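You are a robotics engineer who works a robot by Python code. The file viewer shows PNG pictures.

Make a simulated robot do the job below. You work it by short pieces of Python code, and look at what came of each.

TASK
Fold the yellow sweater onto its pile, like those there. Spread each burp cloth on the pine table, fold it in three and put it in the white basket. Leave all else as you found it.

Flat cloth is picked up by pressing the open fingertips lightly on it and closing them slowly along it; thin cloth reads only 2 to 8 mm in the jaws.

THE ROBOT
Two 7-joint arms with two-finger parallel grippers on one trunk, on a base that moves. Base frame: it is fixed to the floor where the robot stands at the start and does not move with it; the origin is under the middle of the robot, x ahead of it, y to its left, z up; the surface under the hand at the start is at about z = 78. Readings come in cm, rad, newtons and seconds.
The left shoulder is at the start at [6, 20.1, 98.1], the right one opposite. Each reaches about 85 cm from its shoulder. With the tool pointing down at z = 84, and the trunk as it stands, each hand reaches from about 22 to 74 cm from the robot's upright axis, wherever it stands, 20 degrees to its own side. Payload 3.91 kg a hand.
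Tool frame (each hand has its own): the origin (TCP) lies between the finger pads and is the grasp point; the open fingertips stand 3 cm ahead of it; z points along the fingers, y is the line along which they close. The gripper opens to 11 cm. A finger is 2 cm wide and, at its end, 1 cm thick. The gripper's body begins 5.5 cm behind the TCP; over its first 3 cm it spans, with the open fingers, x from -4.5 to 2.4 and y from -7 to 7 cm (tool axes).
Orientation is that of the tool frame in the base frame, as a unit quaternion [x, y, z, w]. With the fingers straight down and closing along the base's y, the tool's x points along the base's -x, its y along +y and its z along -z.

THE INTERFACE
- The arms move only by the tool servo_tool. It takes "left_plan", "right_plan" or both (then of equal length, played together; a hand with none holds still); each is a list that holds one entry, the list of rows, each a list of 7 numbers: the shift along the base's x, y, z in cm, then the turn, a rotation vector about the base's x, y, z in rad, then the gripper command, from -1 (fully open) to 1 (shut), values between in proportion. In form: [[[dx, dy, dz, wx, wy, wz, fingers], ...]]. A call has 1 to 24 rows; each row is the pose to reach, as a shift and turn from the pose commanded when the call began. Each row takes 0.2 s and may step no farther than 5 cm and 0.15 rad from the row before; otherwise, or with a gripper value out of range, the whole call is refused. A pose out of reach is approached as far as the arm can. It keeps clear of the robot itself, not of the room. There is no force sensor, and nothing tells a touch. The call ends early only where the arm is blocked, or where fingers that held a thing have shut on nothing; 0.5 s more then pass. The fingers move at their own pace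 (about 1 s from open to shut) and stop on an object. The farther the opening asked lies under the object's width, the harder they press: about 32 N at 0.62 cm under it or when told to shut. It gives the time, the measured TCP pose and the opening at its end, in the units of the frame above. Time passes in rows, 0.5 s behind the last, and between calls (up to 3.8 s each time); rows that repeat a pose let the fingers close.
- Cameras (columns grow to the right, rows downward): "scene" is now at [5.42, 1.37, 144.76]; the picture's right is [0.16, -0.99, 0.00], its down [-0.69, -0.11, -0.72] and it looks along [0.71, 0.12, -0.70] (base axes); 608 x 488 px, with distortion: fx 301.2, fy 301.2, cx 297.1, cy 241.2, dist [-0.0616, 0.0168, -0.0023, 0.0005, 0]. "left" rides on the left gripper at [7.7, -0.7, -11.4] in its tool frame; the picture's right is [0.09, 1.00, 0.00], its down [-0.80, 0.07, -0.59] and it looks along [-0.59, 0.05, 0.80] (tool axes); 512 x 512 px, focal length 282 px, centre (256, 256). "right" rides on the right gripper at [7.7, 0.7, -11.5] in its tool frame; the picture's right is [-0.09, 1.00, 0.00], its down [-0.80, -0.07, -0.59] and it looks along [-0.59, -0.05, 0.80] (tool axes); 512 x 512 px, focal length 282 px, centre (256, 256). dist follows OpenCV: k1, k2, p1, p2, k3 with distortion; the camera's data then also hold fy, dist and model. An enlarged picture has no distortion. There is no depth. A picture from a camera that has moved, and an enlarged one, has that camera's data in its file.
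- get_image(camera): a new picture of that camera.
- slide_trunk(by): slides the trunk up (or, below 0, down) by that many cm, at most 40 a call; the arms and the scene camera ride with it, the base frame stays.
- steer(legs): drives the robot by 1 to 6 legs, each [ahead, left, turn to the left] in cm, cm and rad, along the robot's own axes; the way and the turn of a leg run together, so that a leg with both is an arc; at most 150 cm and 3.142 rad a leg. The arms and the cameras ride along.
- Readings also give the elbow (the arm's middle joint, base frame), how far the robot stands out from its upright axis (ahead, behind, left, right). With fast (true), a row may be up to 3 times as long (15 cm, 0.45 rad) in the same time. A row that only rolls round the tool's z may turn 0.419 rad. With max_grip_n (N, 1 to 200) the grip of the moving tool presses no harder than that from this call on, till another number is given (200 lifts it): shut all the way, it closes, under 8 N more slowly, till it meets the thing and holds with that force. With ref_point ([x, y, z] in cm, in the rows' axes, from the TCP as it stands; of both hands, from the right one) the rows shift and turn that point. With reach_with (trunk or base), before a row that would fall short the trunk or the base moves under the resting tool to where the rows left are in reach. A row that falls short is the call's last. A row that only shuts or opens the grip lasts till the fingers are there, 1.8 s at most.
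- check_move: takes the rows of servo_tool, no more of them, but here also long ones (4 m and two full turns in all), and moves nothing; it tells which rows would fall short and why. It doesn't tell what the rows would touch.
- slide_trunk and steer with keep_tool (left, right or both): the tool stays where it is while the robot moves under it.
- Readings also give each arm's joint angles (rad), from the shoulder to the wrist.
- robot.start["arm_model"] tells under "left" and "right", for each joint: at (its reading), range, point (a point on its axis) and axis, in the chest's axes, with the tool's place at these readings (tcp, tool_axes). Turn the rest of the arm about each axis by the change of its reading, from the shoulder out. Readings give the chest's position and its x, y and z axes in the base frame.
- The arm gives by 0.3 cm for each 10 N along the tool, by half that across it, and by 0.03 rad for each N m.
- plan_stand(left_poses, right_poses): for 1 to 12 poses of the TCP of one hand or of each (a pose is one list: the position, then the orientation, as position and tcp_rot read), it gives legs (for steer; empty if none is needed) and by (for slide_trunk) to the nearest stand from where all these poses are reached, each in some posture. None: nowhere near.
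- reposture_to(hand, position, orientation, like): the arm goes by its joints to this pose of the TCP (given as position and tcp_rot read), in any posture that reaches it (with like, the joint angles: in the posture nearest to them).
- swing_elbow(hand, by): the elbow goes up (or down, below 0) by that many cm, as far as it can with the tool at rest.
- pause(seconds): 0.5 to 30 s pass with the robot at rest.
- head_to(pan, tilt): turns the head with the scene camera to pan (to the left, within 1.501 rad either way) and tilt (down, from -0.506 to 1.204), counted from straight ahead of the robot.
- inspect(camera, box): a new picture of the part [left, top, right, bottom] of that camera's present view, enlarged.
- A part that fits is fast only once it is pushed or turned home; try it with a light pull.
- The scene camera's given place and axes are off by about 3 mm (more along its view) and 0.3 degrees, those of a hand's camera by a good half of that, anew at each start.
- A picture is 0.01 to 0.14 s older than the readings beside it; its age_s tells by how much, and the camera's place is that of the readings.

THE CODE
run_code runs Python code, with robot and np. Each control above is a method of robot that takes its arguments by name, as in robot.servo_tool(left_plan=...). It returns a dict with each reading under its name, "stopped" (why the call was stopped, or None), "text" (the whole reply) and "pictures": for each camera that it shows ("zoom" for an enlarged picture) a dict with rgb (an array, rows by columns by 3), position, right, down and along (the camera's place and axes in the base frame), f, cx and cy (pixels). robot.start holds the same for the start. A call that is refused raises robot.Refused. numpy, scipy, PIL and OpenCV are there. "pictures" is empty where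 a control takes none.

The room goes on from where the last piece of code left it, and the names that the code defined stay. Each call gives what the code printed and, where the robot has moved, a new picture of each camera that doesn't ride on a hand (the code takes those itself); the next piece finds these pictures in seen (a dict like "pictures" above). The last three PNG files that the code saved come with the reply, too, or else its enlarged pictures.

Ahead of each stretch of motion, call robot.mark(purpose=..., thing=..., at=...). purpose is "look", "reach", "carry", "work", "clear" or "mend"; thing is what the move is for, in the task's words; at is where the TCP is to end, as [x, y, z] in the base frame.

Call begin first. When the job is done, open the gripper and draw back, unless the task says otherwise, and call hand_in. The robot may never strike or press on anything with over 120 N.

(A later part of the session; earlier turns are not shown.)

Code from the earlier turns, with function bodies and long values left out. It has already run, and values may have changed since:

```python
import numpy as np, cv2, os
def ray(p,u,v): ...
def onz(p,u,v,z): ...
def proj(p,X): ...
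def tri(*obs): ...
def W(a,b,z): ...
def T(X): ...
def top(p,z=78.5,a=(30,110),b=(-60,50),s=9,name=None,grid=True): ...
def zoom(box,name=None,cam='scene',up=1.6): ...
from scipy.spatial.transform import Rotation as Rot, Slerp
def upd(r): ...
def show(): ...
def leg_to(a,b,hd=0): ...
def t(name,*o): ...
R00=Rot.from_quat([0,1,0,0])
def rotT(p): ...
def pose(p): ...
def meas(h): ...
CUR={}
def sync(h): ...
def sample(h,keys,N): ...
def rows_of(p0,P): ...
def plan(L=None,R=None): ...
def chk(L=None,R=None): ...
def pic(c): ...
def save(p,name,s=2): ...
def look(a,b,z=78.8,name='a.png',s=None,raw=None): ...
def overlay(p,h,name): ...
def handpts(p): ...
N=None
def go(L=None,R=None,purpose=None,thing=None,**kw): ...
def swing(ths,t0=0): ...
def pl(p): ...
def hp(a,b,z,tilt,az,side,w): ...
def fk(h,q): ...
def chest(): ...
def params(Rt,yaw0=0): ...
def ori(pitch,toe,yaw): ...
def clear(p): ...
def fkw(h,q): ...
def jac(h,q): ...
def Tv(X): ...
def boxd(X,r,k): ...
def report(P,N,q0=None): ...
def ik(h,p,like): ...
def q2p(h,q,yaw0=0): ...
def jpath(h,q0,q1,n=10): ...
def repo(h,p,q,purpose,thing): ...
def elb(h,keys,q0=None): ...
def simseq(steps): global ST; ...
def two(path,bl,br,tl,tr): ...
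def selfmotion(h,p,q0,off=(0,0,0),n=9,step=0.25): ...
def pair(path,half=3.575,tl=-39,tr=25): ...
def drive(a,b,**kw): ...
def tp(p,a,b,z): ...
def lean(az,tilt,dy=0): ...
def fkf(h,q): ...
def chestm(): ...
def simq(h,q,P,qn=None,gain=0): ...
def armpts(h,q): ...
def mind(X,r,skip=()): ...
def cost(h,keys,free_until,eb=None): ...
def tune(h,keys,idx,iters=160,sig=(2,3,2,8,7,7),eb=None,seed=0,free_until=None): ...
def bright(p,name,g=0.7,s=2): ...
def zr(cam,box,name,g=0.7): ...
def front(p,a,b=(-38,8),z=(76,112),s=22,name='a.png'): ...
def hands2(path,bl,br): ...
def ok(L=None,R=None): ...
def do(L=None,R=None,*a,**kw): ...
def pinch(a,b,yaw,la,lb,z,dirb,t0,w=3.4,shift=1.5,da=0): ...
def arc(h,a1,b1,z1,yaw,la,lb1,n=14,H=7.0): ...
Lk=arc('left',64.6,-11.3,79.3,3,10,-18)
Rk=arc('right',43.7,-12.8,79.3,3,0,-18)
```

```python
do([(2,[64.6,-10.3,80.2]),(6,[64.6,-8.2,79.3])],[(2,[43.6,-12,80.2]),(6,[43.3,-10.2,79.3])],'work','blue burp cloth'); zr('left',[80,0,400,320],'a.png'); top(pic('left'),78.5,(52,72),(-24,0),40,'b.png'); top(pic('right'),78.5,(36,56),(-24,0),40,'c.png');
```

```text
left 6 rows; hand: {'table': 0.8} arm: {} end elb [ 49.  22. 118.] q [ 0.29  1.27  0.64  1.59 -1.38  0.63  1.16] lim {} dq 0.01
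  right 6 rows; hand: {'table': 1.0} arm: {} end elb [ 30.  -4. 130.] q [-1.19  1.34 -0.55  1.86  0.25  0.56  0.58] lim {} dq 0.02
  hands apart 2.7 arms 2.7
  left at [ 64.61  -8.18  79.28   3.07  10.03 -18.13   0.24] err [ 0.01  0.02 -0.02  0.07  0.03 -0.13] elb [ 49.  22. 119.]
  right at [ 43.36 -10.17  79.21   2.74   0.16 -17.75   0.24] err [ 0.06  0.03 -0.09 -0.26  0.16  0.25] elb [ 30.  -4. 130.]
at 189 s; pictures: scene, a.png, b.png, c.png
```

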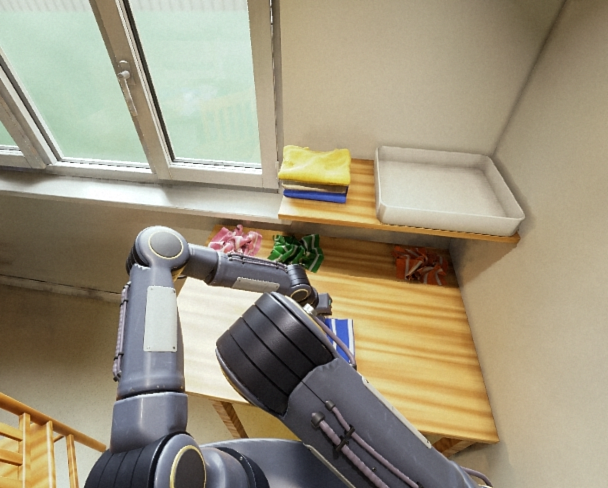

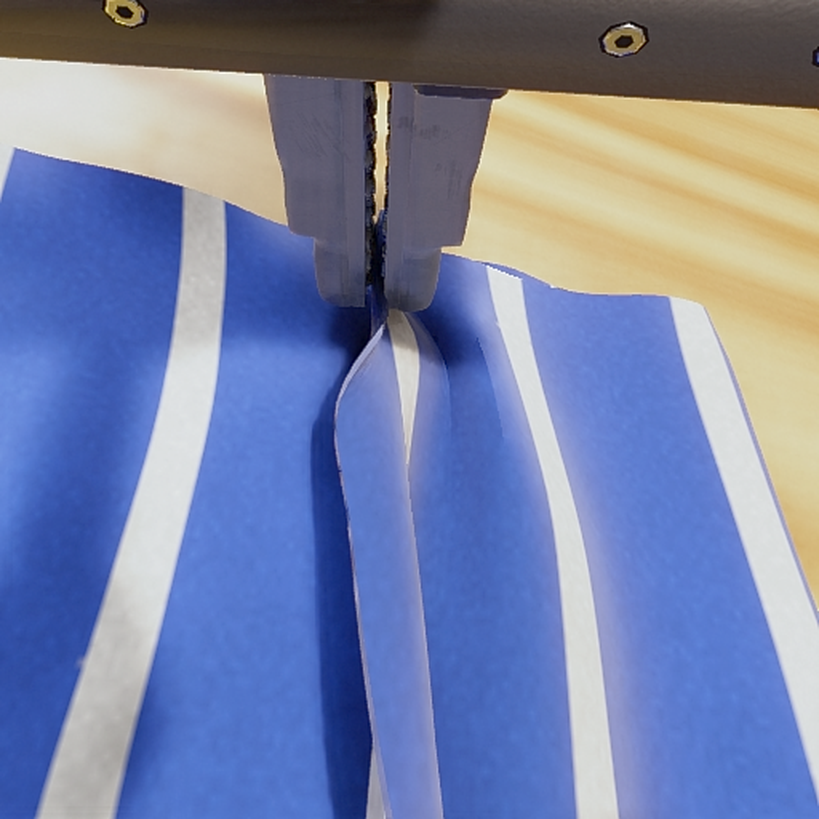

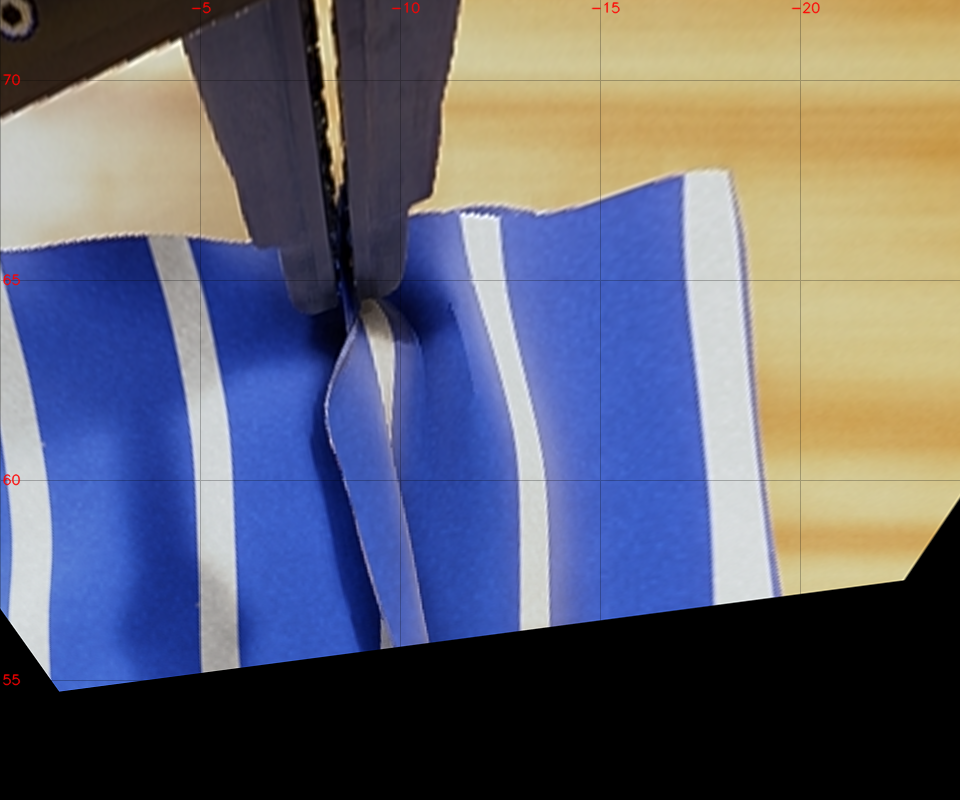

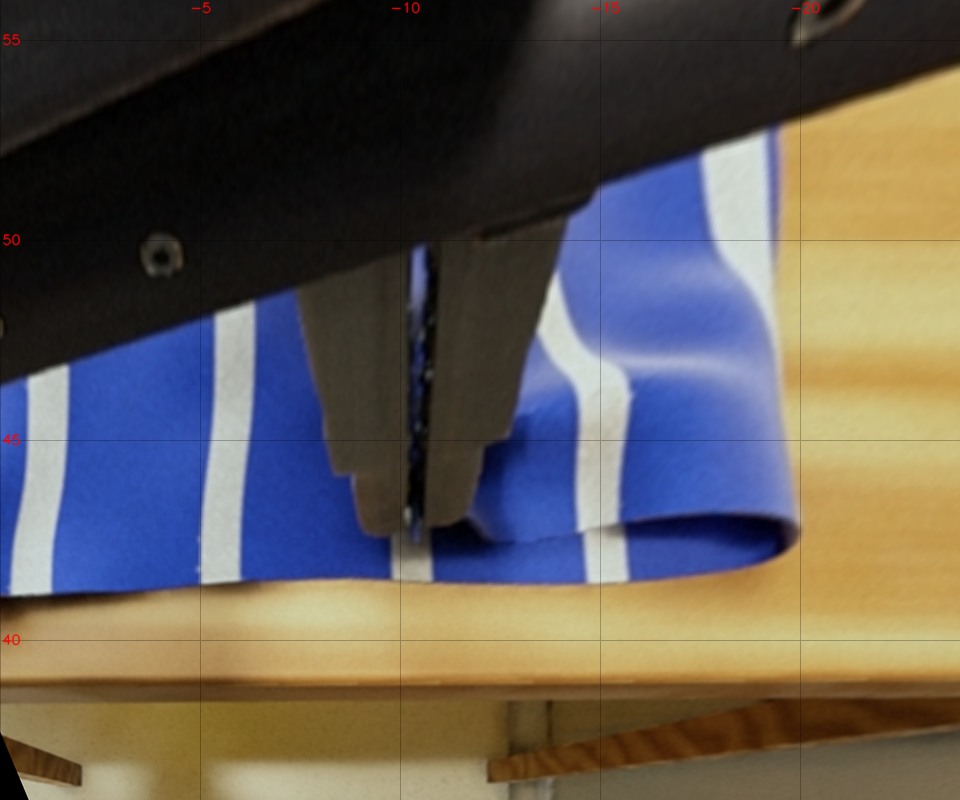

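```python
Lk=[(2,[64.6,-7.7,79.2,3,10,-12,2.2]),(6,[64.6,-3.6,78.95,3,10,-2,2.2]),(8,[64.2,-0.5,81,3,9,-0.6,3.2]),(11,[63.3,3.6,81.5,6,7,-0.6,3.6])]
Rk=[(2,[43.3,-9.7,79.2,3,0,-12,2.2]),(6,[43.3,-5.6,78.95,3,0,-2,2.2]),(8,[43.2,-2.5,81,3,0,-0.6,3.2]),(11,[43,1.8,81.5,4,0,-0.6,3.6])]
do(Lk,Rk,'reach','blue burp cloth'); top(pic('left'),78.3,(50,70),(-14,10),40,'b.png'); top(pic('right'),78.3,(36,56),(-14,10),40,'c.png');
```

```text
left 11 rows; hand: {'table': 0.6} arm: {} end elb [ 46.  24. 124.] q [ 0.31  1.09  0.55  1.66 -1.32  0.84  1.14] lim {} dq 0.04
  right 11 rows; hand: {'table': 0.8} arm: {} end elb [ 31.  -7. 132.] q [-1.14  1.24 -0.38  1.75  0.33  0.5   0.57] lim {} dq 0.06
  hands apart 2.9 arms 2.9
  left at [63.35  3.62 81.48  6.18  7.07 -0.76  3.64] err [ 0.05  0.02 -0.02  0.18  0.07 -0.16] elb [ 46.  24. 124.]
  right at [43.    1.83 81.41  4.02 -0.09 -0.8   3.67] err [ 0.    0.03 -0.09  0.02 -0.09 -0.2 ] elb [ 31.  -7. 132.]
at 192 s; pictures: scene, b.png, c.png
```

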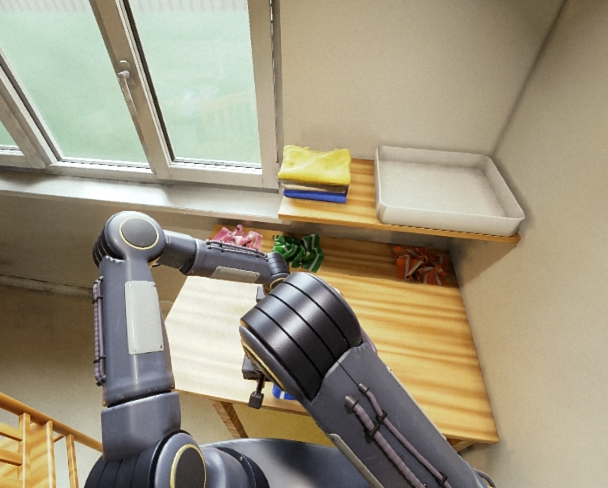

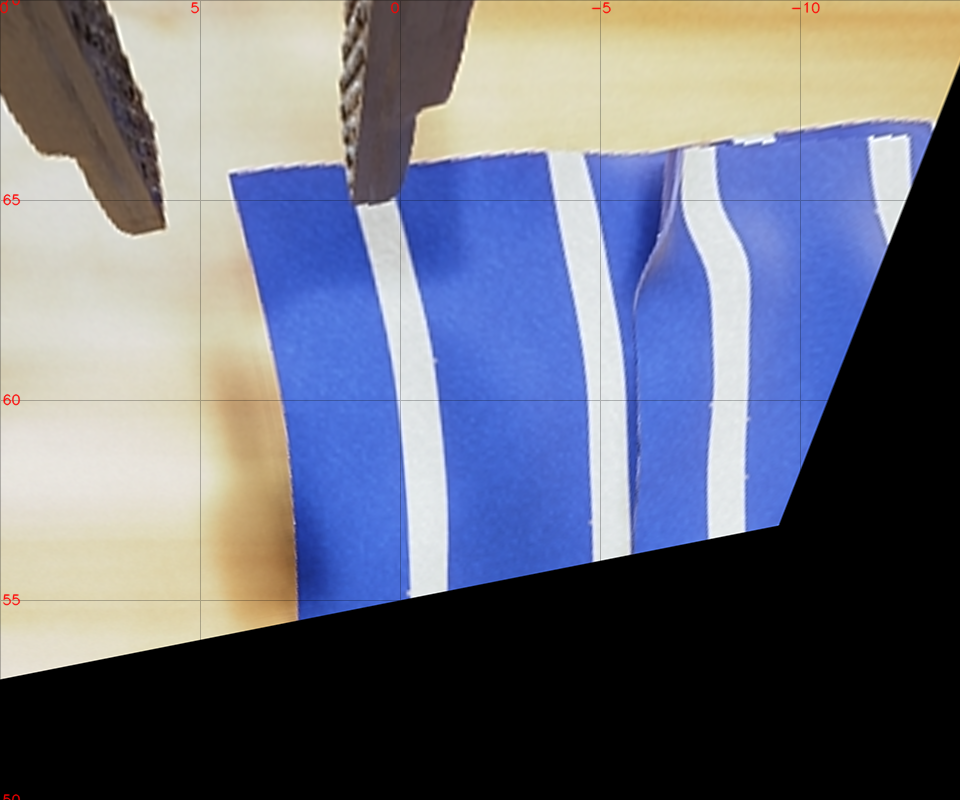

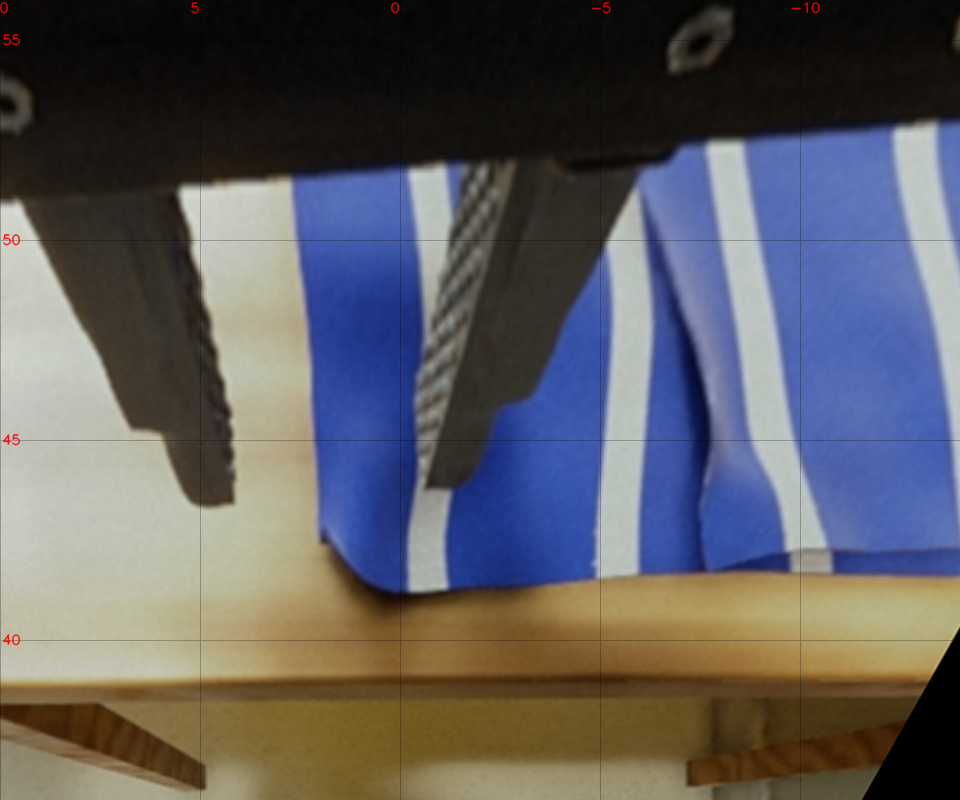

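```python
def pinch(a,b,yaw,la,lb,z,d,t0,w=3.6):
    """come down at (a,b), press, close; d=(da,db) shift of the middle toward the inner finger, begun late"""
    return [(t0,[a,b,z+1.3,yaw,la,lb,w]),(t0+2,[a,b,z,N,N,N,w]),(t0+3,[a,b,z,N,N,N,w]),(t0+5,[a+.1*d[0],b+.1*d[1],z,N,N,N,w*.62]),(t0+8,[a+.7*d[0],b+.7*d[1],z,N,N,N,0]),(t0+10,[a+d[0],b+d[1],z,N,N,N,0])]
Lk=pinch(63.7,2.7,8,7,-0.6,78.08,(0.1,-1.1),2); Rk=pinch(43,1.0,4,0,-0.6,77.95,(0.05,-1.1),2)
do(Lk,Rk,'reach','blue burp cloth'); zr('right',[170,120,350,300],'a.png'); zr('left',[170,120,350,300],'b.png');
```

```text
left 12 rows; hand: {'table': -0.1} arm: {} end elb [ 48.  22. 121.] q [ 0.26  1.19  0.51  1.6  -1.37  0.81  1.23] lim {} dq 0.03
  right 12 rows; hand: {'table': -0.1} arm: {} end elb [ 33.  -6. 130.] q [-1.07  1.31 -0.35  1.78  0.33  0.39  0.53] lim {} dq 0.03
  hands apart 3.2 arms 3.2
  left at [63.87  1.65 78.24  7.93  6.95 -0.87  0.24] err [ 0.07  0.05  0.16 -0.07 -0.05 -0.27] elb [ 48.  22. 121.]
  right at [43.09  0.04 78.11  4.02 -0.05 -0.46  0.45] err [ 0.04  0.14  0.16  0.02 -0.05  0.14] elb [ 33.  -7. 130.]
at 195 s; pictures: scene, a.png, b.png
```

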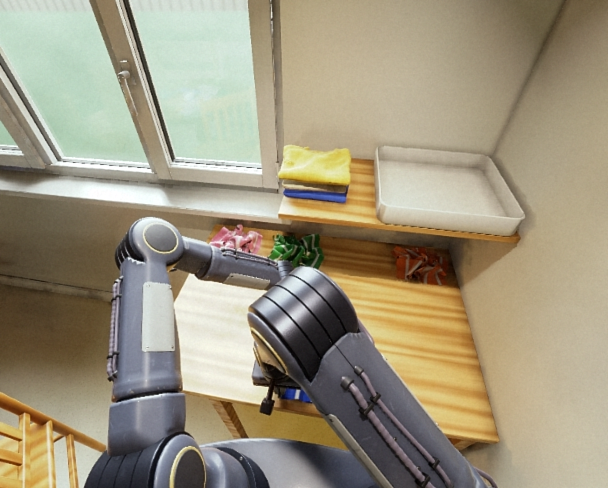

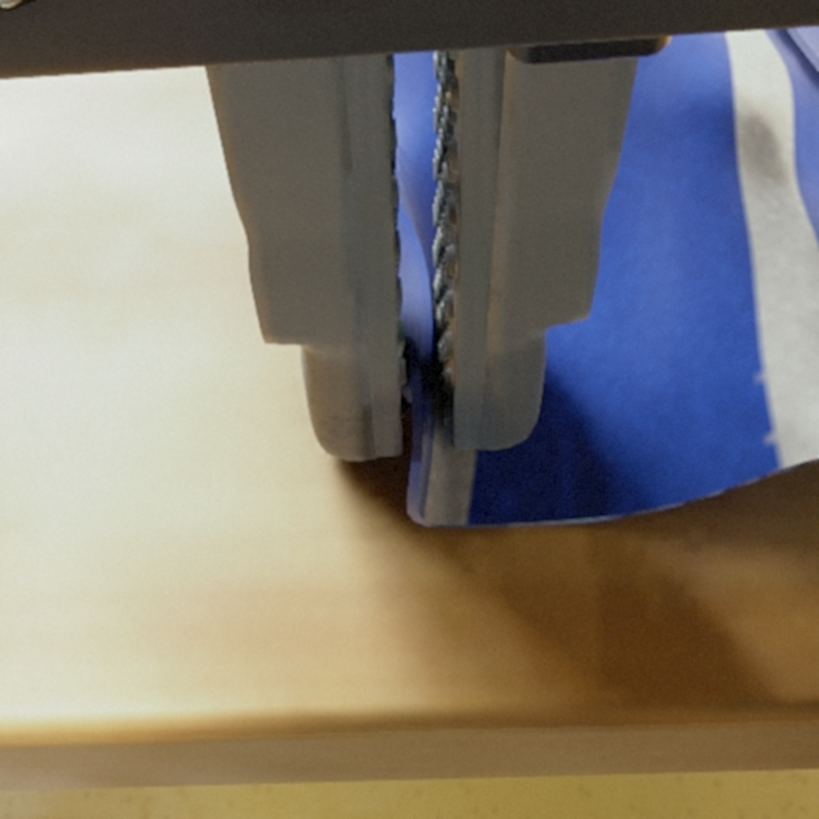

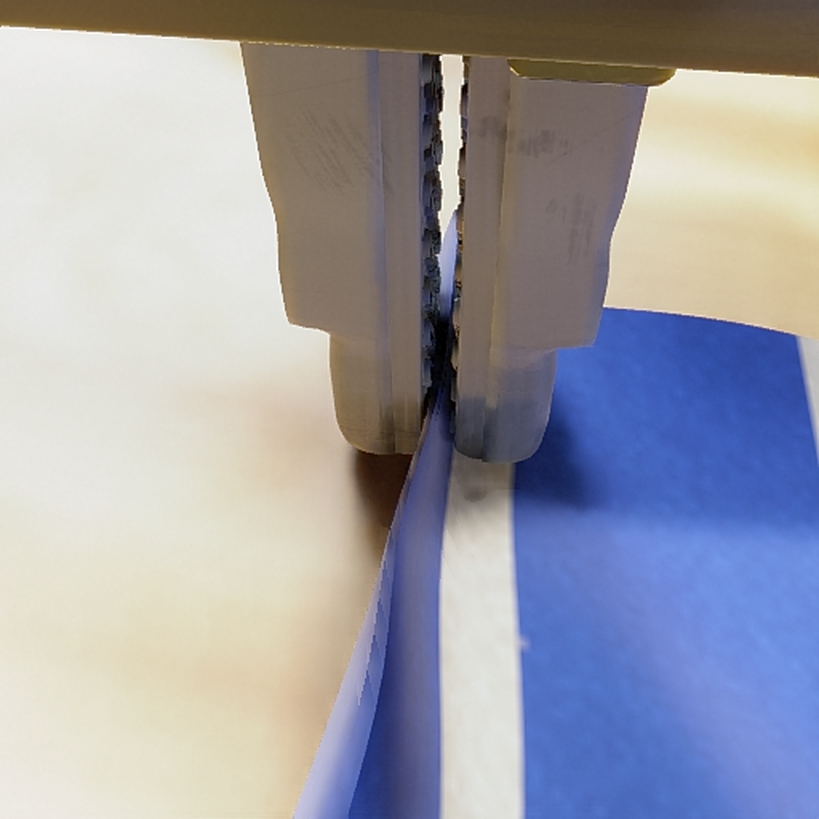

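```python
Lk=arc('left',64.7,-14.3,79.6,3,8,12,H=4.2); Rk=arc('right',43.6,-14.8,79.6,3,0,12,H=4.2)
do(Lk,Rk,'work','blue burp cloth'); zr('left',[80,0,400,320],'a.png'); top(pic('left'),78.7,(52,72),(-24,0),40,'b.png'); top(pic('right'),78.7,(36,56),(-24,0),40,'c.png');
```

```text
left 14 rows; hand: {'table': 0.6} arm: {} end elb [ 50.   5. 119.] q [-0.21  1.44  0.52  1.2  -1.3   1.16  1.3 ] lim {} dq 0.05
  right 14 rows; hand: {'table': 0.6} arm: {} end elb [ 44. -26. 133.] q [-0.4   1.   -0.16  2.19  0.14 -0.    0.11] lim {} dq 0.08
  hands apart 3.0 arms 3.0
  left at [ 64.74 -14.33  79.49   2.89   8.14  11.86   0.24] err [ 0.04 -0.03 -0.11 -0.11  0.14 -0.14] elb [ 50.   5. 119.]
  right at [ 43.6  -14.79  79.57   3.08  -0.23  11.7    0.24] err [-0.    0.01 -0.03  0.08 -0.23 -0.3 ] elb [ 44. -26. 133.]
at 199 s; pictures: scene, a.png, b.png, c.png
```

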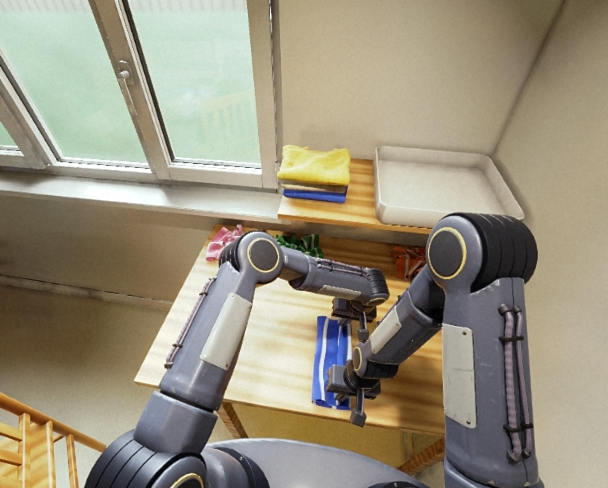

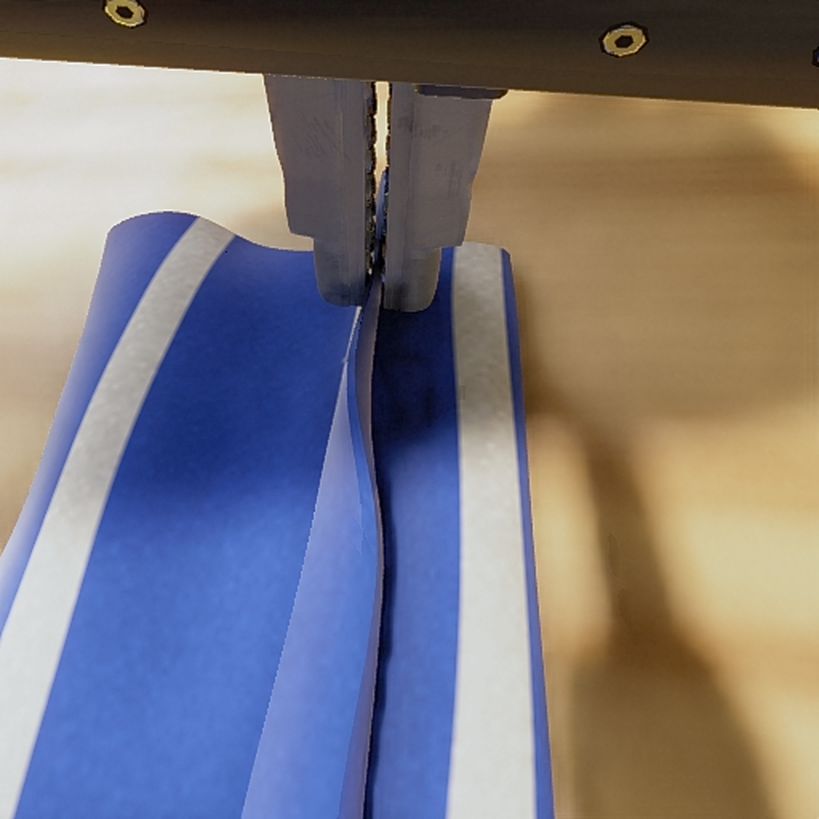

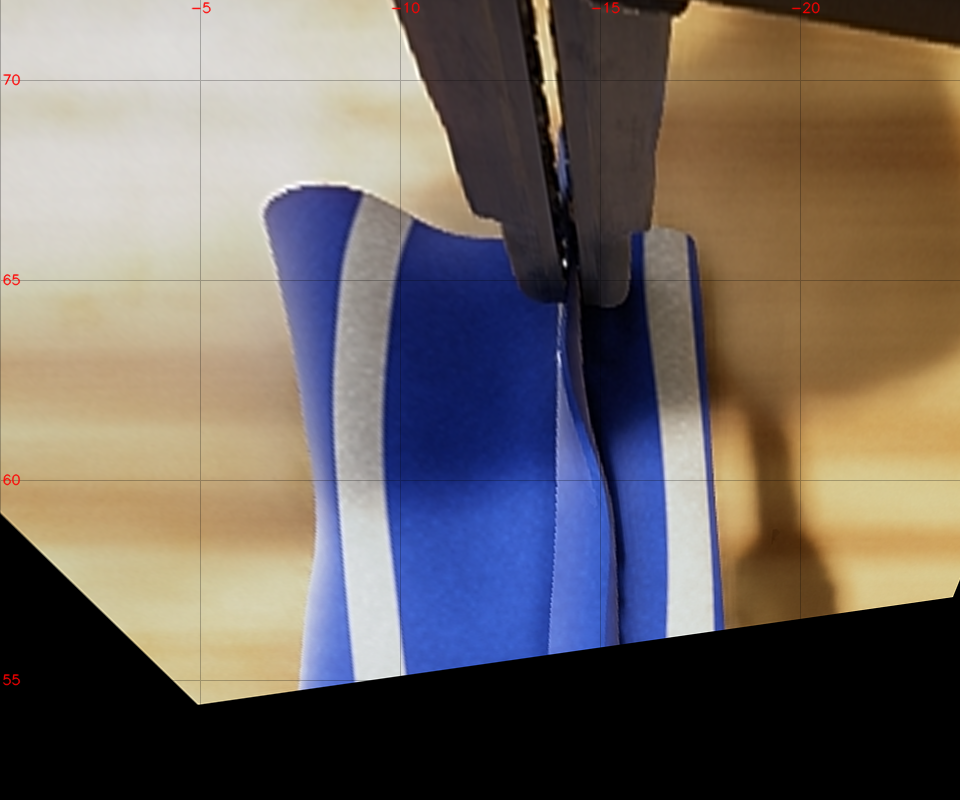

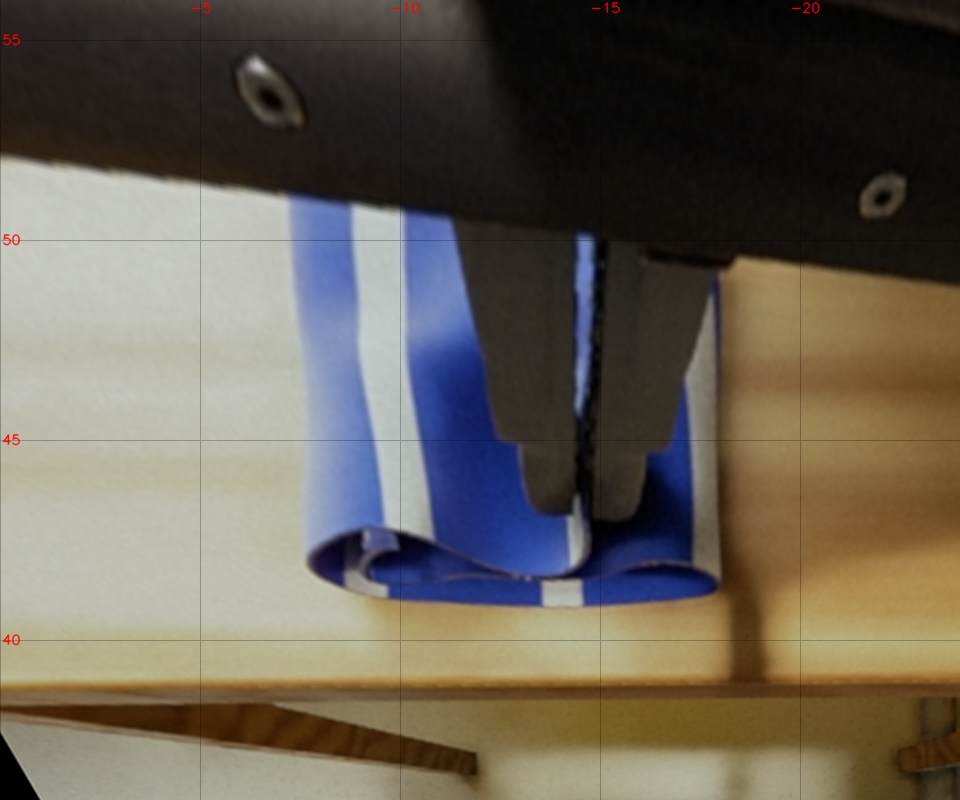

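```python
Lk=[(2,[64.7,-14.7,79.7,3,8,10,2.4]),(5,[64.7,-17.8,79.7,3,8,4,2.4]),(7,[65,-18,83,-5,8,0,3]),(19,[66.5,-12.3,84,-88,0,-10,5])]
Rk=[(2,[43.6,-15.2,79.7,3,0,10,2.4]),(5,[43.6,-18.2,79.7,3,0,4,2.4]),(7,[43.4,-18.5,83,10,0,3,3]),(19,[42.3,-13,84,92,0,10,5])]
simseq([('go',Lk,Rk)]); ok(Lk,Rk)
```

```text
left 19 rows; hand: {'shelf': 2.1, 'table': 1.2} arm: {'shelf': 4.7} end elb [ 51.  17. 116.] q [ 0.16  1.38  0.87  1.27 -1.24  1.13 -0.57] lim {} dq 0.17
  right 19 rows; hand: {'table': 1.3} arm: {} end elb [ 40. -26. 137.] q [-0.52  0.87 -0.12  2.24 -0.54  0.13 -0.63] lim {} dq 0.08
  hands apart 3.2 arms 3.2
   -> ok
at 199 s; pictures: scene
```

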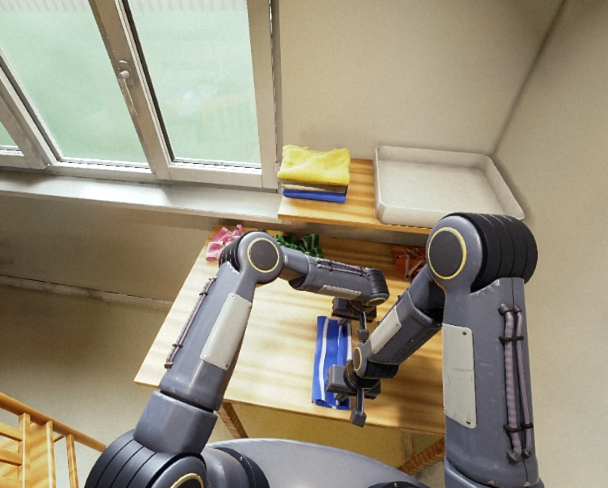

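```python
def O(yaw,pitch,tilt=0):
    return params(Rot.from_rotvec([0,0,np.radians(yaw)])*Rot.from_rotvec([np.radians(tilt),0,0])*Rot.from_rotvec([0,-np.radians(pitch),0])*R00,yaw)
Lk=[(2,[64.7,-14.7,79.7,3,8,10,2.4]),(5,[64.7,-17.8,79.7,3,8,4,2.4]),(7,[65,-18,83,-5,8,0,3]),(20,[65.3,-12.2,82,*O(-88,22,-3),4.6])]
Rk=[(2,[43.6,-15.2,79.7,3,0,10,2.4]),(5,[43.6,-18.2,79.7,3,0,4,2.4]),(7,[43.4,-18.5,83,-5,0,3,3]),(20,[42.3,-12.9,82,*O(-88,22,3),4.6])]
def strip(path,half):
    Lk=[];Rk=[]
    for t_,a,b,z,yaw,p,toe in path:
        d=half*np.array([-np.sin(np.radians(yaw)),np.cos(np.radians(yaw))])
        Lk.append((t_,[a+d[0],b+d[1],z,*O(yaw,p,-toe[0])])); Rk.append((t_,[a-d[0],b-d[1],z,*O(yaw,p,toe[1])]))
    return Lk,Rk
C1=strip([(4,55,-13,84,-84,22,(4,4)),(12,57,-24,102,-40,25,(8,4)),(19,60,-33,121,0,35,(12,0))],9.2)
C2=strip([(8,88,-34.5,121,0,48,(14,0)),(12,94.3,-34.5,117,0,48,(14,0)),(15,94.3,-34.5,113.2,0,48,(14,0))],9.4)
simseq([('go',Lk,Rk),('go',[(4,[63.5,N,78.6,N,N,N,0])],[(4,[44.1,N,78.6,N,N,N,0])]),('go',*C1),('base',7.5,0,0),('go',*C2)]); ok(Lk,Rk)
```

```text
left 20 rows; hand: {'shelf': 3.7, 'table': 1.2} arm: {} end elb [ 49.  22. 112.] q [ 0.33  1.44  0.95  1.34 -1.21  1.   -0.67] lim {} dq 0.17
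  right 20 rows; hand: {'table': 1.3} arm: {} end elb [ 19.   1. 126.] q [-1.52  1.51 -0.88  1.97  0.81  0.72  1.74] lim {} dq 0.15
  hands apart 3.2 arms 3.2
   -> ok
  left 4 rows; hand: {'table': 0.2} arm: {} end elb [ 49.  22. 111.] q [ 0.35  1.48  0.9   1.39 -1.26  0.93 -0.63] lim {} dq 0.02
  right 4 rows; hand: {'table': 0.2} arm: {} end elb [ 22.   1. 123.] q [-1.44  1.59 -0.85  1.89  0.84  0.67  1.73] lim {} dq 0.02
  hands apart 6.2 arms 5.9
   -> ok
  left 19 rows; hand: {'table': 1.2} arm: {} end elb [ 38.  10. 139.] q [-0.4   0.73  0.85  1.39 -1.21  1.28  1.45] lim {} dq 0.17
  right 19 rows; hand: {'wallR': 3.6, 'table': 1.2} arm: {} end elb [ 16. -38. 145.] q [-1.92  0.13 -2.08  1.73 -0.12  0.81 -0.19] lim {} dq 0.15
  hands apart 4.5 arms 4.5
   -> ok
base (7.5, 0, 0)
  left 15 rows; hand: {'shelf': 0.7, 'bskF': -0.6, 'bskL': 1.1} arm: {} end elb [ 55.   1. 125.] q [-0.42  1.29  0.7   0.55 -1.45  0.96  1.04] lim {} dq 0.13
  right 15 rows; hand: {'shelf': 1.0, 'wallR': 1.9, 'bskF': -0.6, 'bskR': -0.3} arm: {'wallR': -5.3} end elb [ 46. -50. 129.] q [-2.6  -0.83 -2.27  1.06 -1.17  0.75  0.3 ] lim {1: -0.38} dq 0.25
  hands apart 5.9 arms 5.9
   -> BAD
at 199 s; pictures: scene
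```

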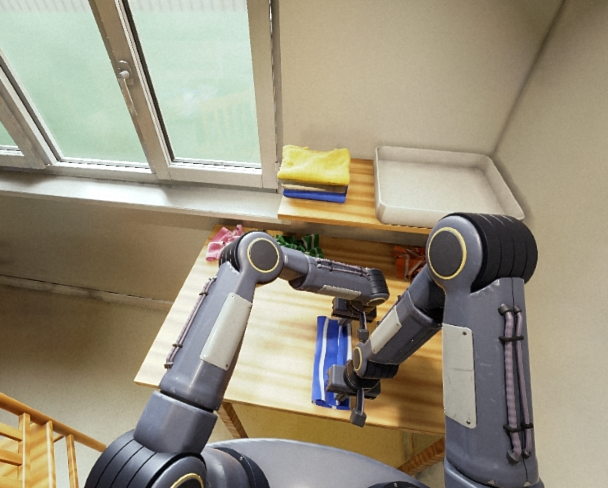

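```python
Lk[-1]=(20,[65.3,-12.2,82,*O(-88,16,-3),4.6]); Rk[-1]=(20,[42.3,-12.9,82,*O(-88,8,3),4.6])
def strip(path,half):
    Lk=[];Rk=[]
    for t_,a,b,z,yaw,p,toe in path:
        d=half*np.array([-np.sin(np.radians(yaw)),np.cos(np.radians(yaw))])
        Lk.append((t_,[a+d[0],b+d[1],z,*O(yaw,p[0],-toe[0])])); Rk.append((t_,[a-d[0],b-d[1],z,*O(yaw,p[1],toe[1])]))
    return Lk,Rk
for bb,db in((-30,-2.5),(-33,-1)):
  C1=strip([(4,55,-14,84,-82,(16,8),(4,4)),(12,61,-25,100,-35,(20,14),(10,2)),(19,67,bb,122,0,(28,24),(16,-4))],9.2)
  C2=strip([(6,88,-34.5,122,0,(33,28),(20,-4)),(9,93,-34.5,118,0,(33,28),(20,-4)),(12,93,-34.5,113.2,0,(33,28),(20,-4))],9.4)
  simseq([('go',Lk,Rk),('go',[(4,[63.5,N,78.6,N,N,N,0])],[(4,[44.1,N,78.6,N,N,N,0])]),('go',*C1),('base',10.5,db,0),('go',*C2)])
ok(Lk,Rk)
```

```text
left 20 rows; hand: {'shelf': 3.2, 'table': 1.2} arm: {} end elb [ 50.  19. 114.] q [ 0.25  1.43  0.9   1.31 -1.22  1.06 -0.62] lim {} dq 0.16
  right 20 rows; hand: {'table': 1.3} arm: {} end elb [ 26.  -5. 132.] q [-1.29  1.26 -0.73  2.12  0.94  0.43  1.46] lim {} dq 0.11
  hands apart 3.2 arms 3.2
   -> ok
  left 4 rows; hand: {'shelf': 3.9, 'table': 0.3} arm: {} end elb [ 50.  20. 112.] q [ 0.27  1.47  0.86  1.36 -1.27  0.99 -0.57] lim {} dq 0.02
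  right 4 rows; hand: {'table': 0.4} arm: {} end elb [ 30.  -4. 130.] q [-1.19  1.34 -0.67  2.04  0.97  0.37  1.41] lim {} dq 0.03
  hands apart 6.4 arms 6.4
   -> ok
  left 19 rows; hand: {'shelf': 3.2, 'table': 1.3} arm: {} end elb [ 41.  12. 136.] q [-0.27  0.8   0.88  1.15 -1.08  1.28  1.15] lim {} dq 0.14
  right 19 rows; hand: {'table': 1.4} arm: {} end elb [ 27. -32. 145.] q [-0.8   0.41 -1.03  1.33  0.02  1.11 -0.2 ] lim {} dq 0.13
  hands apart 5.0 arms 5.0
   -> ok
base (10.5, -2.5, 0)
  left 12 rows; hand: {'shelf': 0.8, 'bskF': 1.6, 'bskL': 1.8} arm: {} end elb [ 58.   3. 127.] q [-0.3   1.18  0.81  0.68 -1.19  1.08  0.91] lim {} dq 0.12
  right 12 rows; hand: {'shelf': 1.2, 'wallR': 2.4, 'bskF': 3.5, 'bskR': 2.7} arm: {} end elb [ 52. -34. 136.] q [-0.3   0.84 -0.82  0.87  0.33  1.02 -0.33] lim {} dq 0.1
  hands apart 6.3 arms 6.3
   -> ok
  left 20 rows; hand: {'shelf': 3.2, 'table': 1.2} arm: {} end elb [ 50.  19. 114.] q [ 0.25  1.43  0.9   1.31 -1.22  1.06 -0.62] lim {} dq 0.16
  right 20 rows; hand: {'table': 1.3} arm: {} end elb [ 26.  -5. 132.] q [-1.29  1.26 -0.73  2.12  0.94  0.43  1.46] lim {} dq 0.11
  hands apart 3.2 arms 3.2
   -> ok
  left 4 rows; hand: {'shelf': 3.9, 'table': 0.3} arm: {} end elb [ 50.  20. 112.] q [ 0.27  1.47  0.86  1.36 -1.27  0.99 -0.57] lim {} dq 0.02
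  right 4 rows; hand: {'table': 0.4} arm: {} end elb [ 30.  -4. 130.] q [-1.19  1.34 -0.67  2.04  0.97  0.37  1.41] lim {} dq 0.03
  hands apart 6.4 arms 6.4
   -> ok
  left 19 rows; hand: {'shelf': 3.2, 'table': 1.3} arm: {} end elb [ 42.   9. 136.] q [-0.36  0.86  0.86  1.06 -1.1   1.3   1.17] lim {} dq 0.14
  right 19 rows; hand: {'table': 1.4} arm: {} end elb [ 27. -33. 144.] q [-0.72  0.39 -1.02  1.3   0.04  1.12 -0.28] lim {} dq 0.13
  hands apart 5.0 arms 5.0
   -> ok
base (10.5, -1, 0)
  left 12 rows; hand: {'shelf': 0.8, 'bskF': 1.6, 'bskL': 1.8} arm: {} end elb [ 58.   3. 127.] q [-0.34  1.21  0.8   0.62 -1.19  1.09  0.9 ] lim {} dq 0.13
  right 12 rows; hand: {'shelf': 1.2, 'wallR': 2.4, 'bskF': 3.5, 'bskR': 2.7} arm: {} end elb [ 52. -33. 136.] q [-0.27  0.84 -0.81  0.85  0.34  1.03 -0.36] lim {} dq 0.1
  hands apart 6.3 arms 6.3
   -> ok
at 199 s; pictures: scene
```

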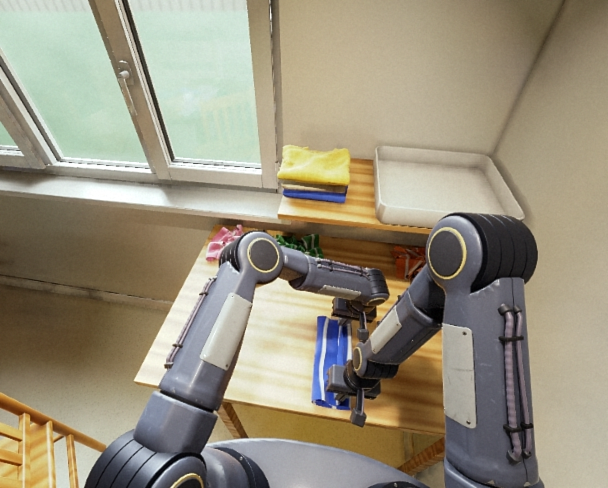

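```python
do(Lk,Rk,'reach','blue burp cloth'); top(pic('left'),78.6,(52,72),(-24,0),40,'b.png'); top(pic('right'),78.6,(36,56),(-24,0),40,'c.png'); look((39,72),(-30,5),78.6,name='a.png');
```

```text
left 20 rows; hand: {'shelf': 3.2, 'table': 1.2} arm: {} end elb [ 50.  19. 114.] q [ 0.25  1.43  0.9   1.31 -1.22  1.06 -0.62] lim {} dq 0.16
  right 20 rows; hand: {'table': 1.3} arm: {} end elb [ 26.  -5. 132.] q [-1.29  1.26 -0.73  2.12  0.94  0.43  1.46] lim {} dq 0.11
  hands apart 3.2 arms 3.2
  left at [ 65.28 -12.19  81.93 -87.61  -2.6  -16.3    4.55] err [-0.02  0.01 -0.07 -0.03 -0.24 -0.2 ] elb [ 50.  19. 114.]
  right at [ 42.32 -12.84  81.97 -88.06   3.32  -7.87   4.55] err [ 0.02  0.06 -0.03  0.15  0.07  0.02] elb [ 26.  -5. 132.]
at 204 s; pictures: scene, b.png, c.png, a.png
```

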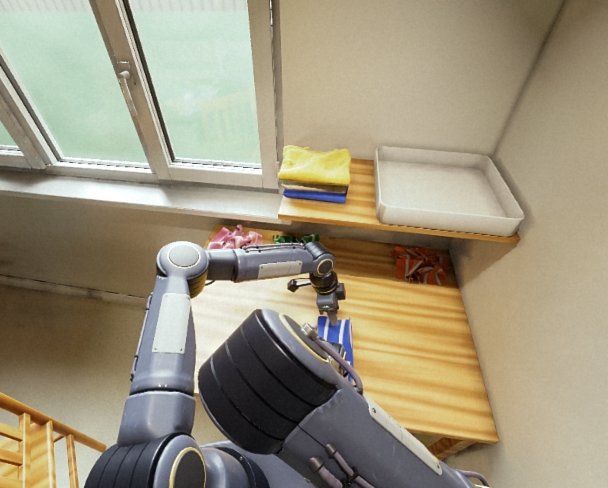

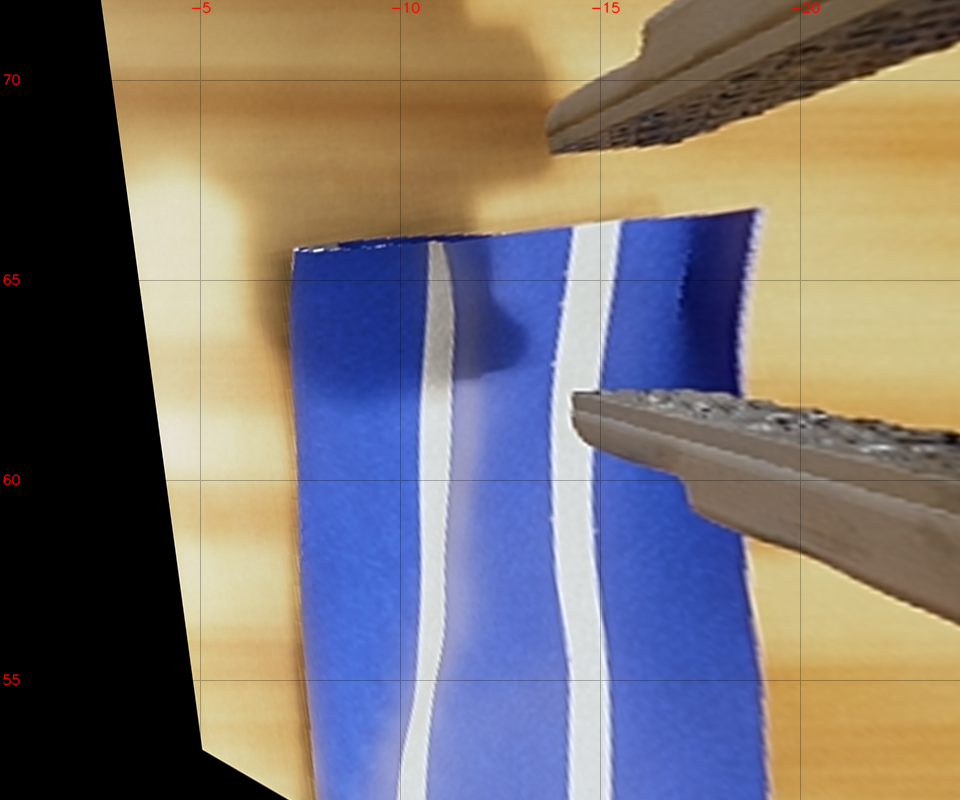

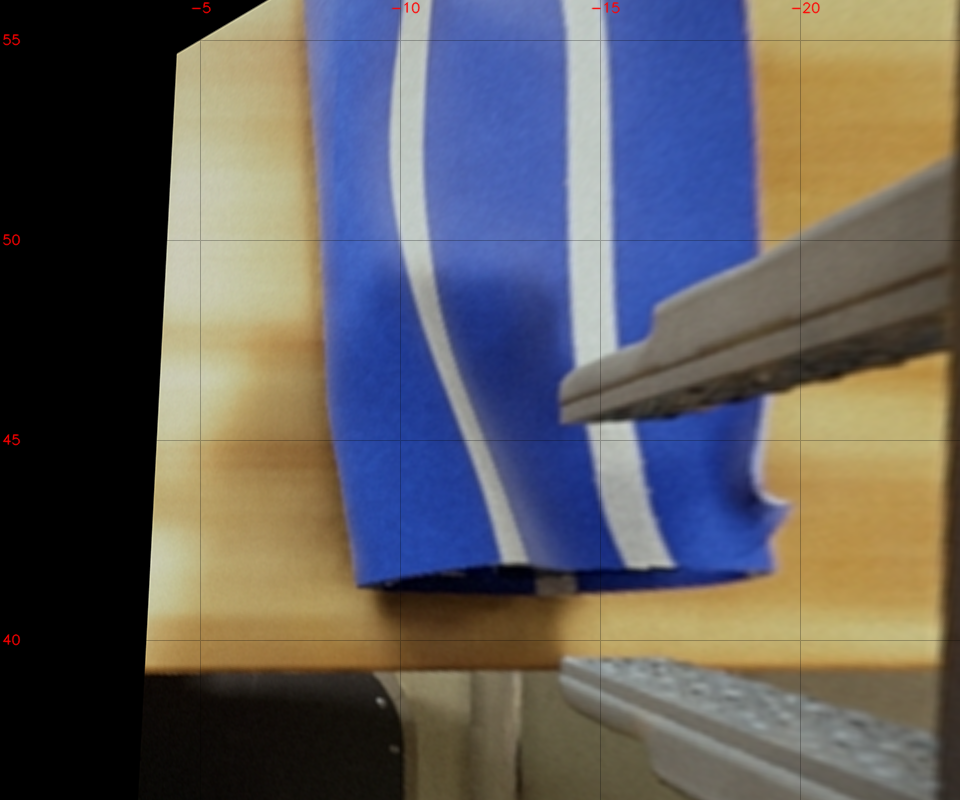

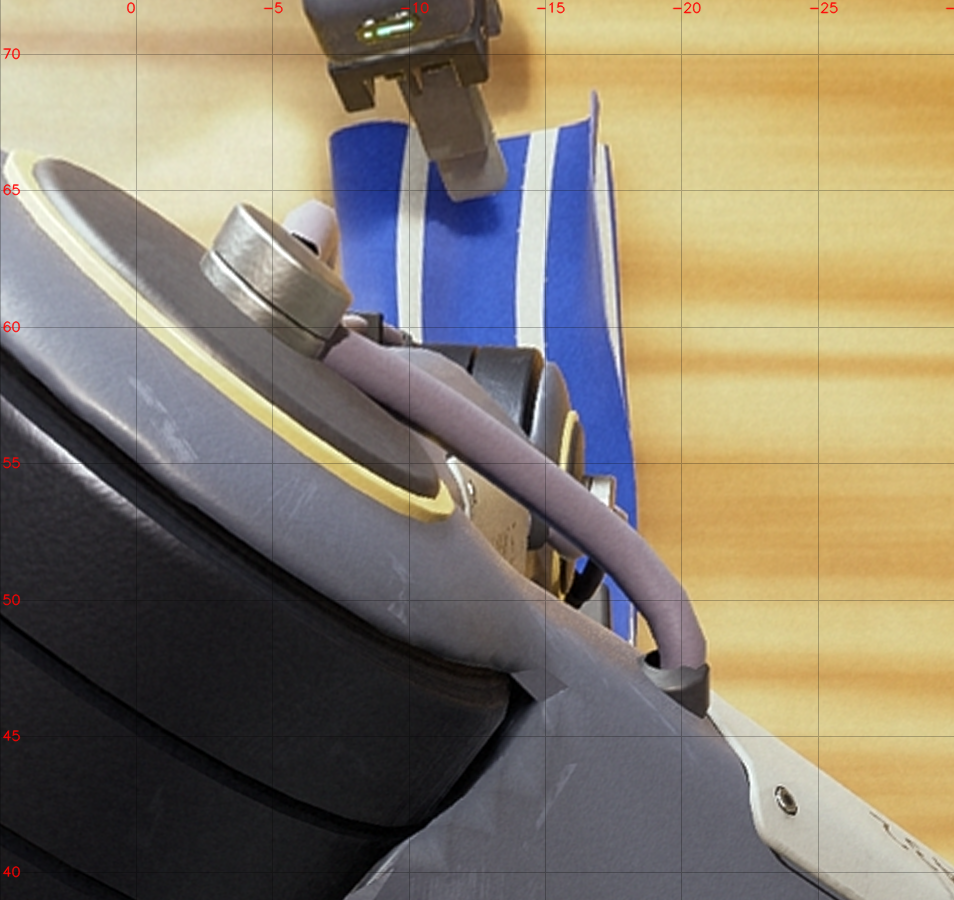

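```python
show()
save(pic('left'),'l.png') if False else None
print(CUR)
```

```text
left T [ 65.41 -11.35  84.81] w 4.55 elbow [ 50.03  19.42 114.  ] q [0.25, 1.426, 0.901, 1.311, -1.215, 1.058, -0.614]
right T [ 42.15 -12.43  84.94] w 4.55 elbow [ 26.19  -4.57 132.4 ] q [-1.299, 1.265, -0.733, 2.122, 0.963, 0.426, 1.435]
robot [11.53 -9.88] 0.002 out [60.0, 29.0, 38.0, 29.0] trunk [-56.6, 2.4] stopped None t 204.2
{'left': array([ 65.3 , -12.2 ,  82.  , -87.58,  -2.36, -16.1 ,   4.6 ]), 'right': array([ 42.3 , -12.9 ,  82.  , -88.21,   3.26,  -7.89,   4.6 ])}
at 204 s; pictures: none, as the robot has not moved
```

```python
look((38,72),(-24,-2),78.5,name='a.png')
zr('left',[100,60,420,380],'l.png'); zr('right',[100,60,420,380],'r.png')
```

```text
at 204 s; pictures: a.png, l.png, r.png
```

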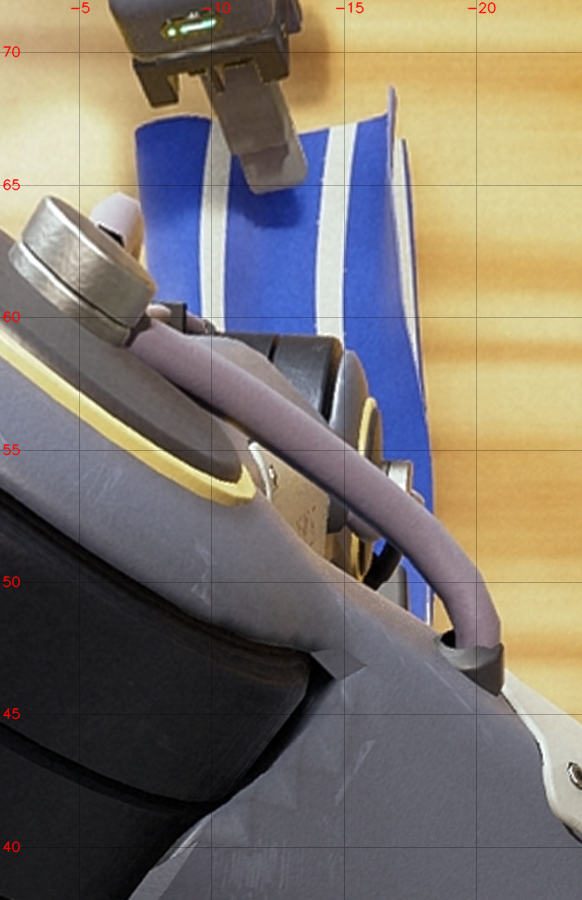

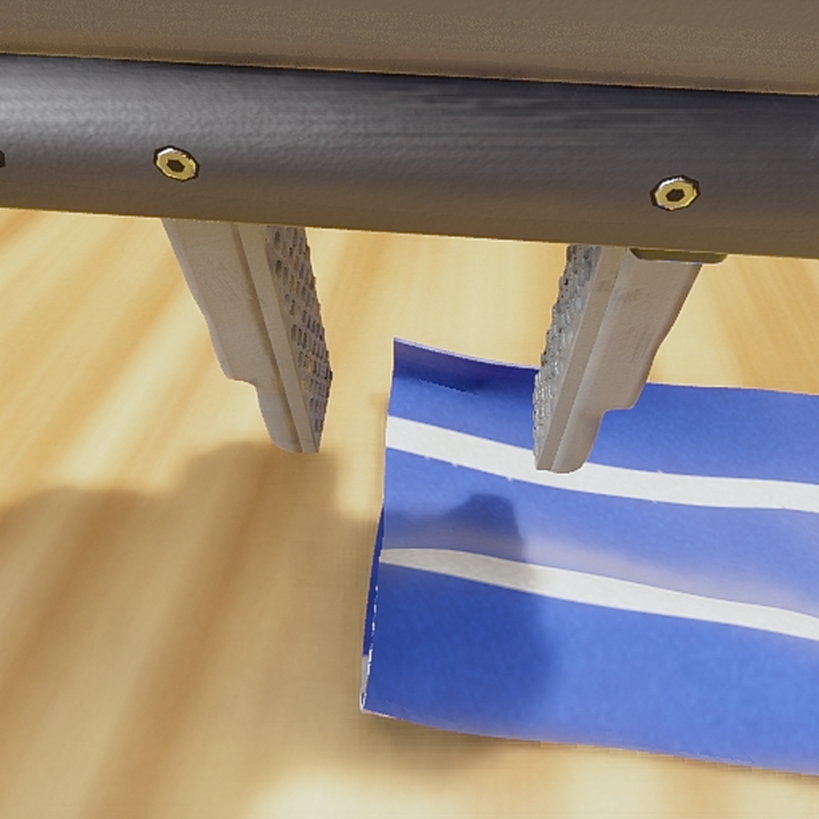

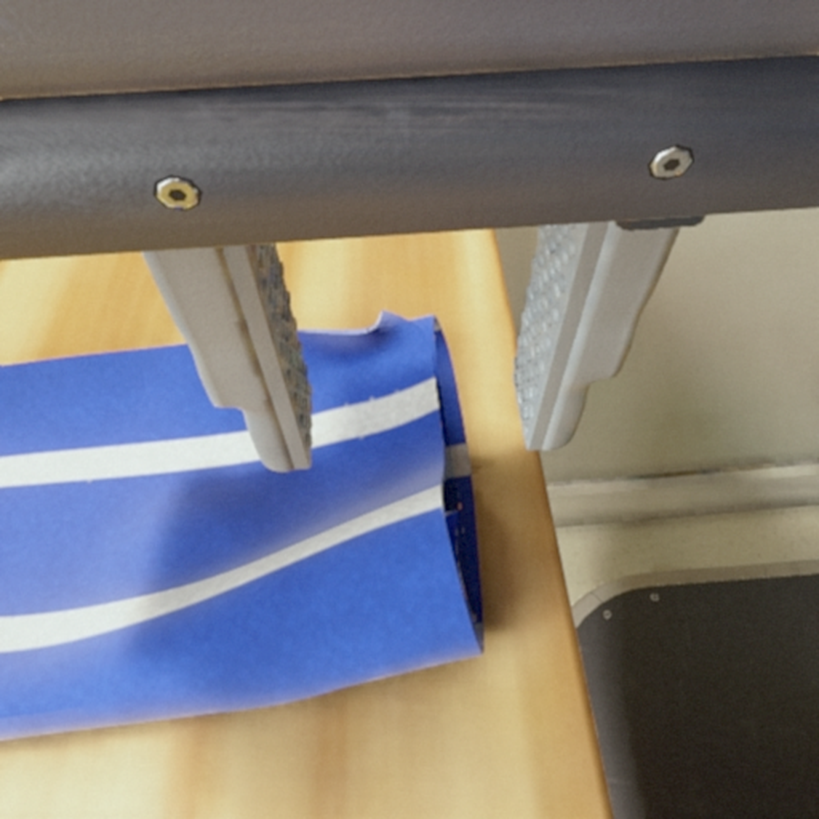

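```python
L=pinch(65.2,-12.4,*O(-88,16,-2.6),78.33,(-1.8,-0.05),3,w=4.6)
R=pinch(42.4,-13.3,*O(-88,8,2.2),78.2,(1.8,0.05),3,w=4.6)
L+=[(17,[63.2,-12.5,81.3,N,N,N,0])]; R+=[(17,[44.5,-13.3,81.2,N,N,N,0])]
do(L,R,'reach','blue burp cloth')
show()
zr('left',[100,60,420,380],'l.png'); zr('right',[100,60,420,380],'r.png')
look((38,72),(-24,-2),80,name='a.png')
```

```text
left 17 rows; hand: {'shelf': 3.6, 'table': -0.1} arm: {} end elb [ 50.  20. 114.] q [ 0.26  1.41  0.88  1.4  -1.25  1.01 -0.54] lim {} dq 0.02
  right 17 rows; hand: {'table': -0.1} arm: {} end elb [ 29.  -5. 131.] q [-1.23  1.3  -0.75  2.05  0.94  0.46  1.41] lim {} dq 0.03
  hands apart 5.5 arms 5.5
  left at [ 63.16 -12.53  81.27 -87.77  -2.22 -16.27   0.28] err [-0.04 -0.03 -0.03 -0.14 -0.24 -0.19] elb [ 50.  20. 114.]
  right at [ 44.49 -13.21  81.22 -88.     2.48  -8.08   0.32] err [-0.01  0.09  0.02  0.16  0.02 -0.16] elb [ 28.  -5. 131.]
left T [ 63.28 -11.69  84.15] w 0.28 elbow [ 49.89  19.98 114.2 ] q [0.264, 1.412, 0.881, 1.407, -1.253, 1.011, -0.538]
right T [ 44.36 -12.78  84.19] w 0.32 elbow [ 28.18  -4.54 131.3 ] q [-1.237, 1.295, -0.754, 2.056, 0.93, 0.463, 1.422]
robot [11.53 -9.88] 0.002 out [58.0, 29.0, 38.0, 29.0] trunk [-56.6, 2.4] stopped None t 208.7
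at 209 s; pictures: scene, l.png, r.png, a.png
```

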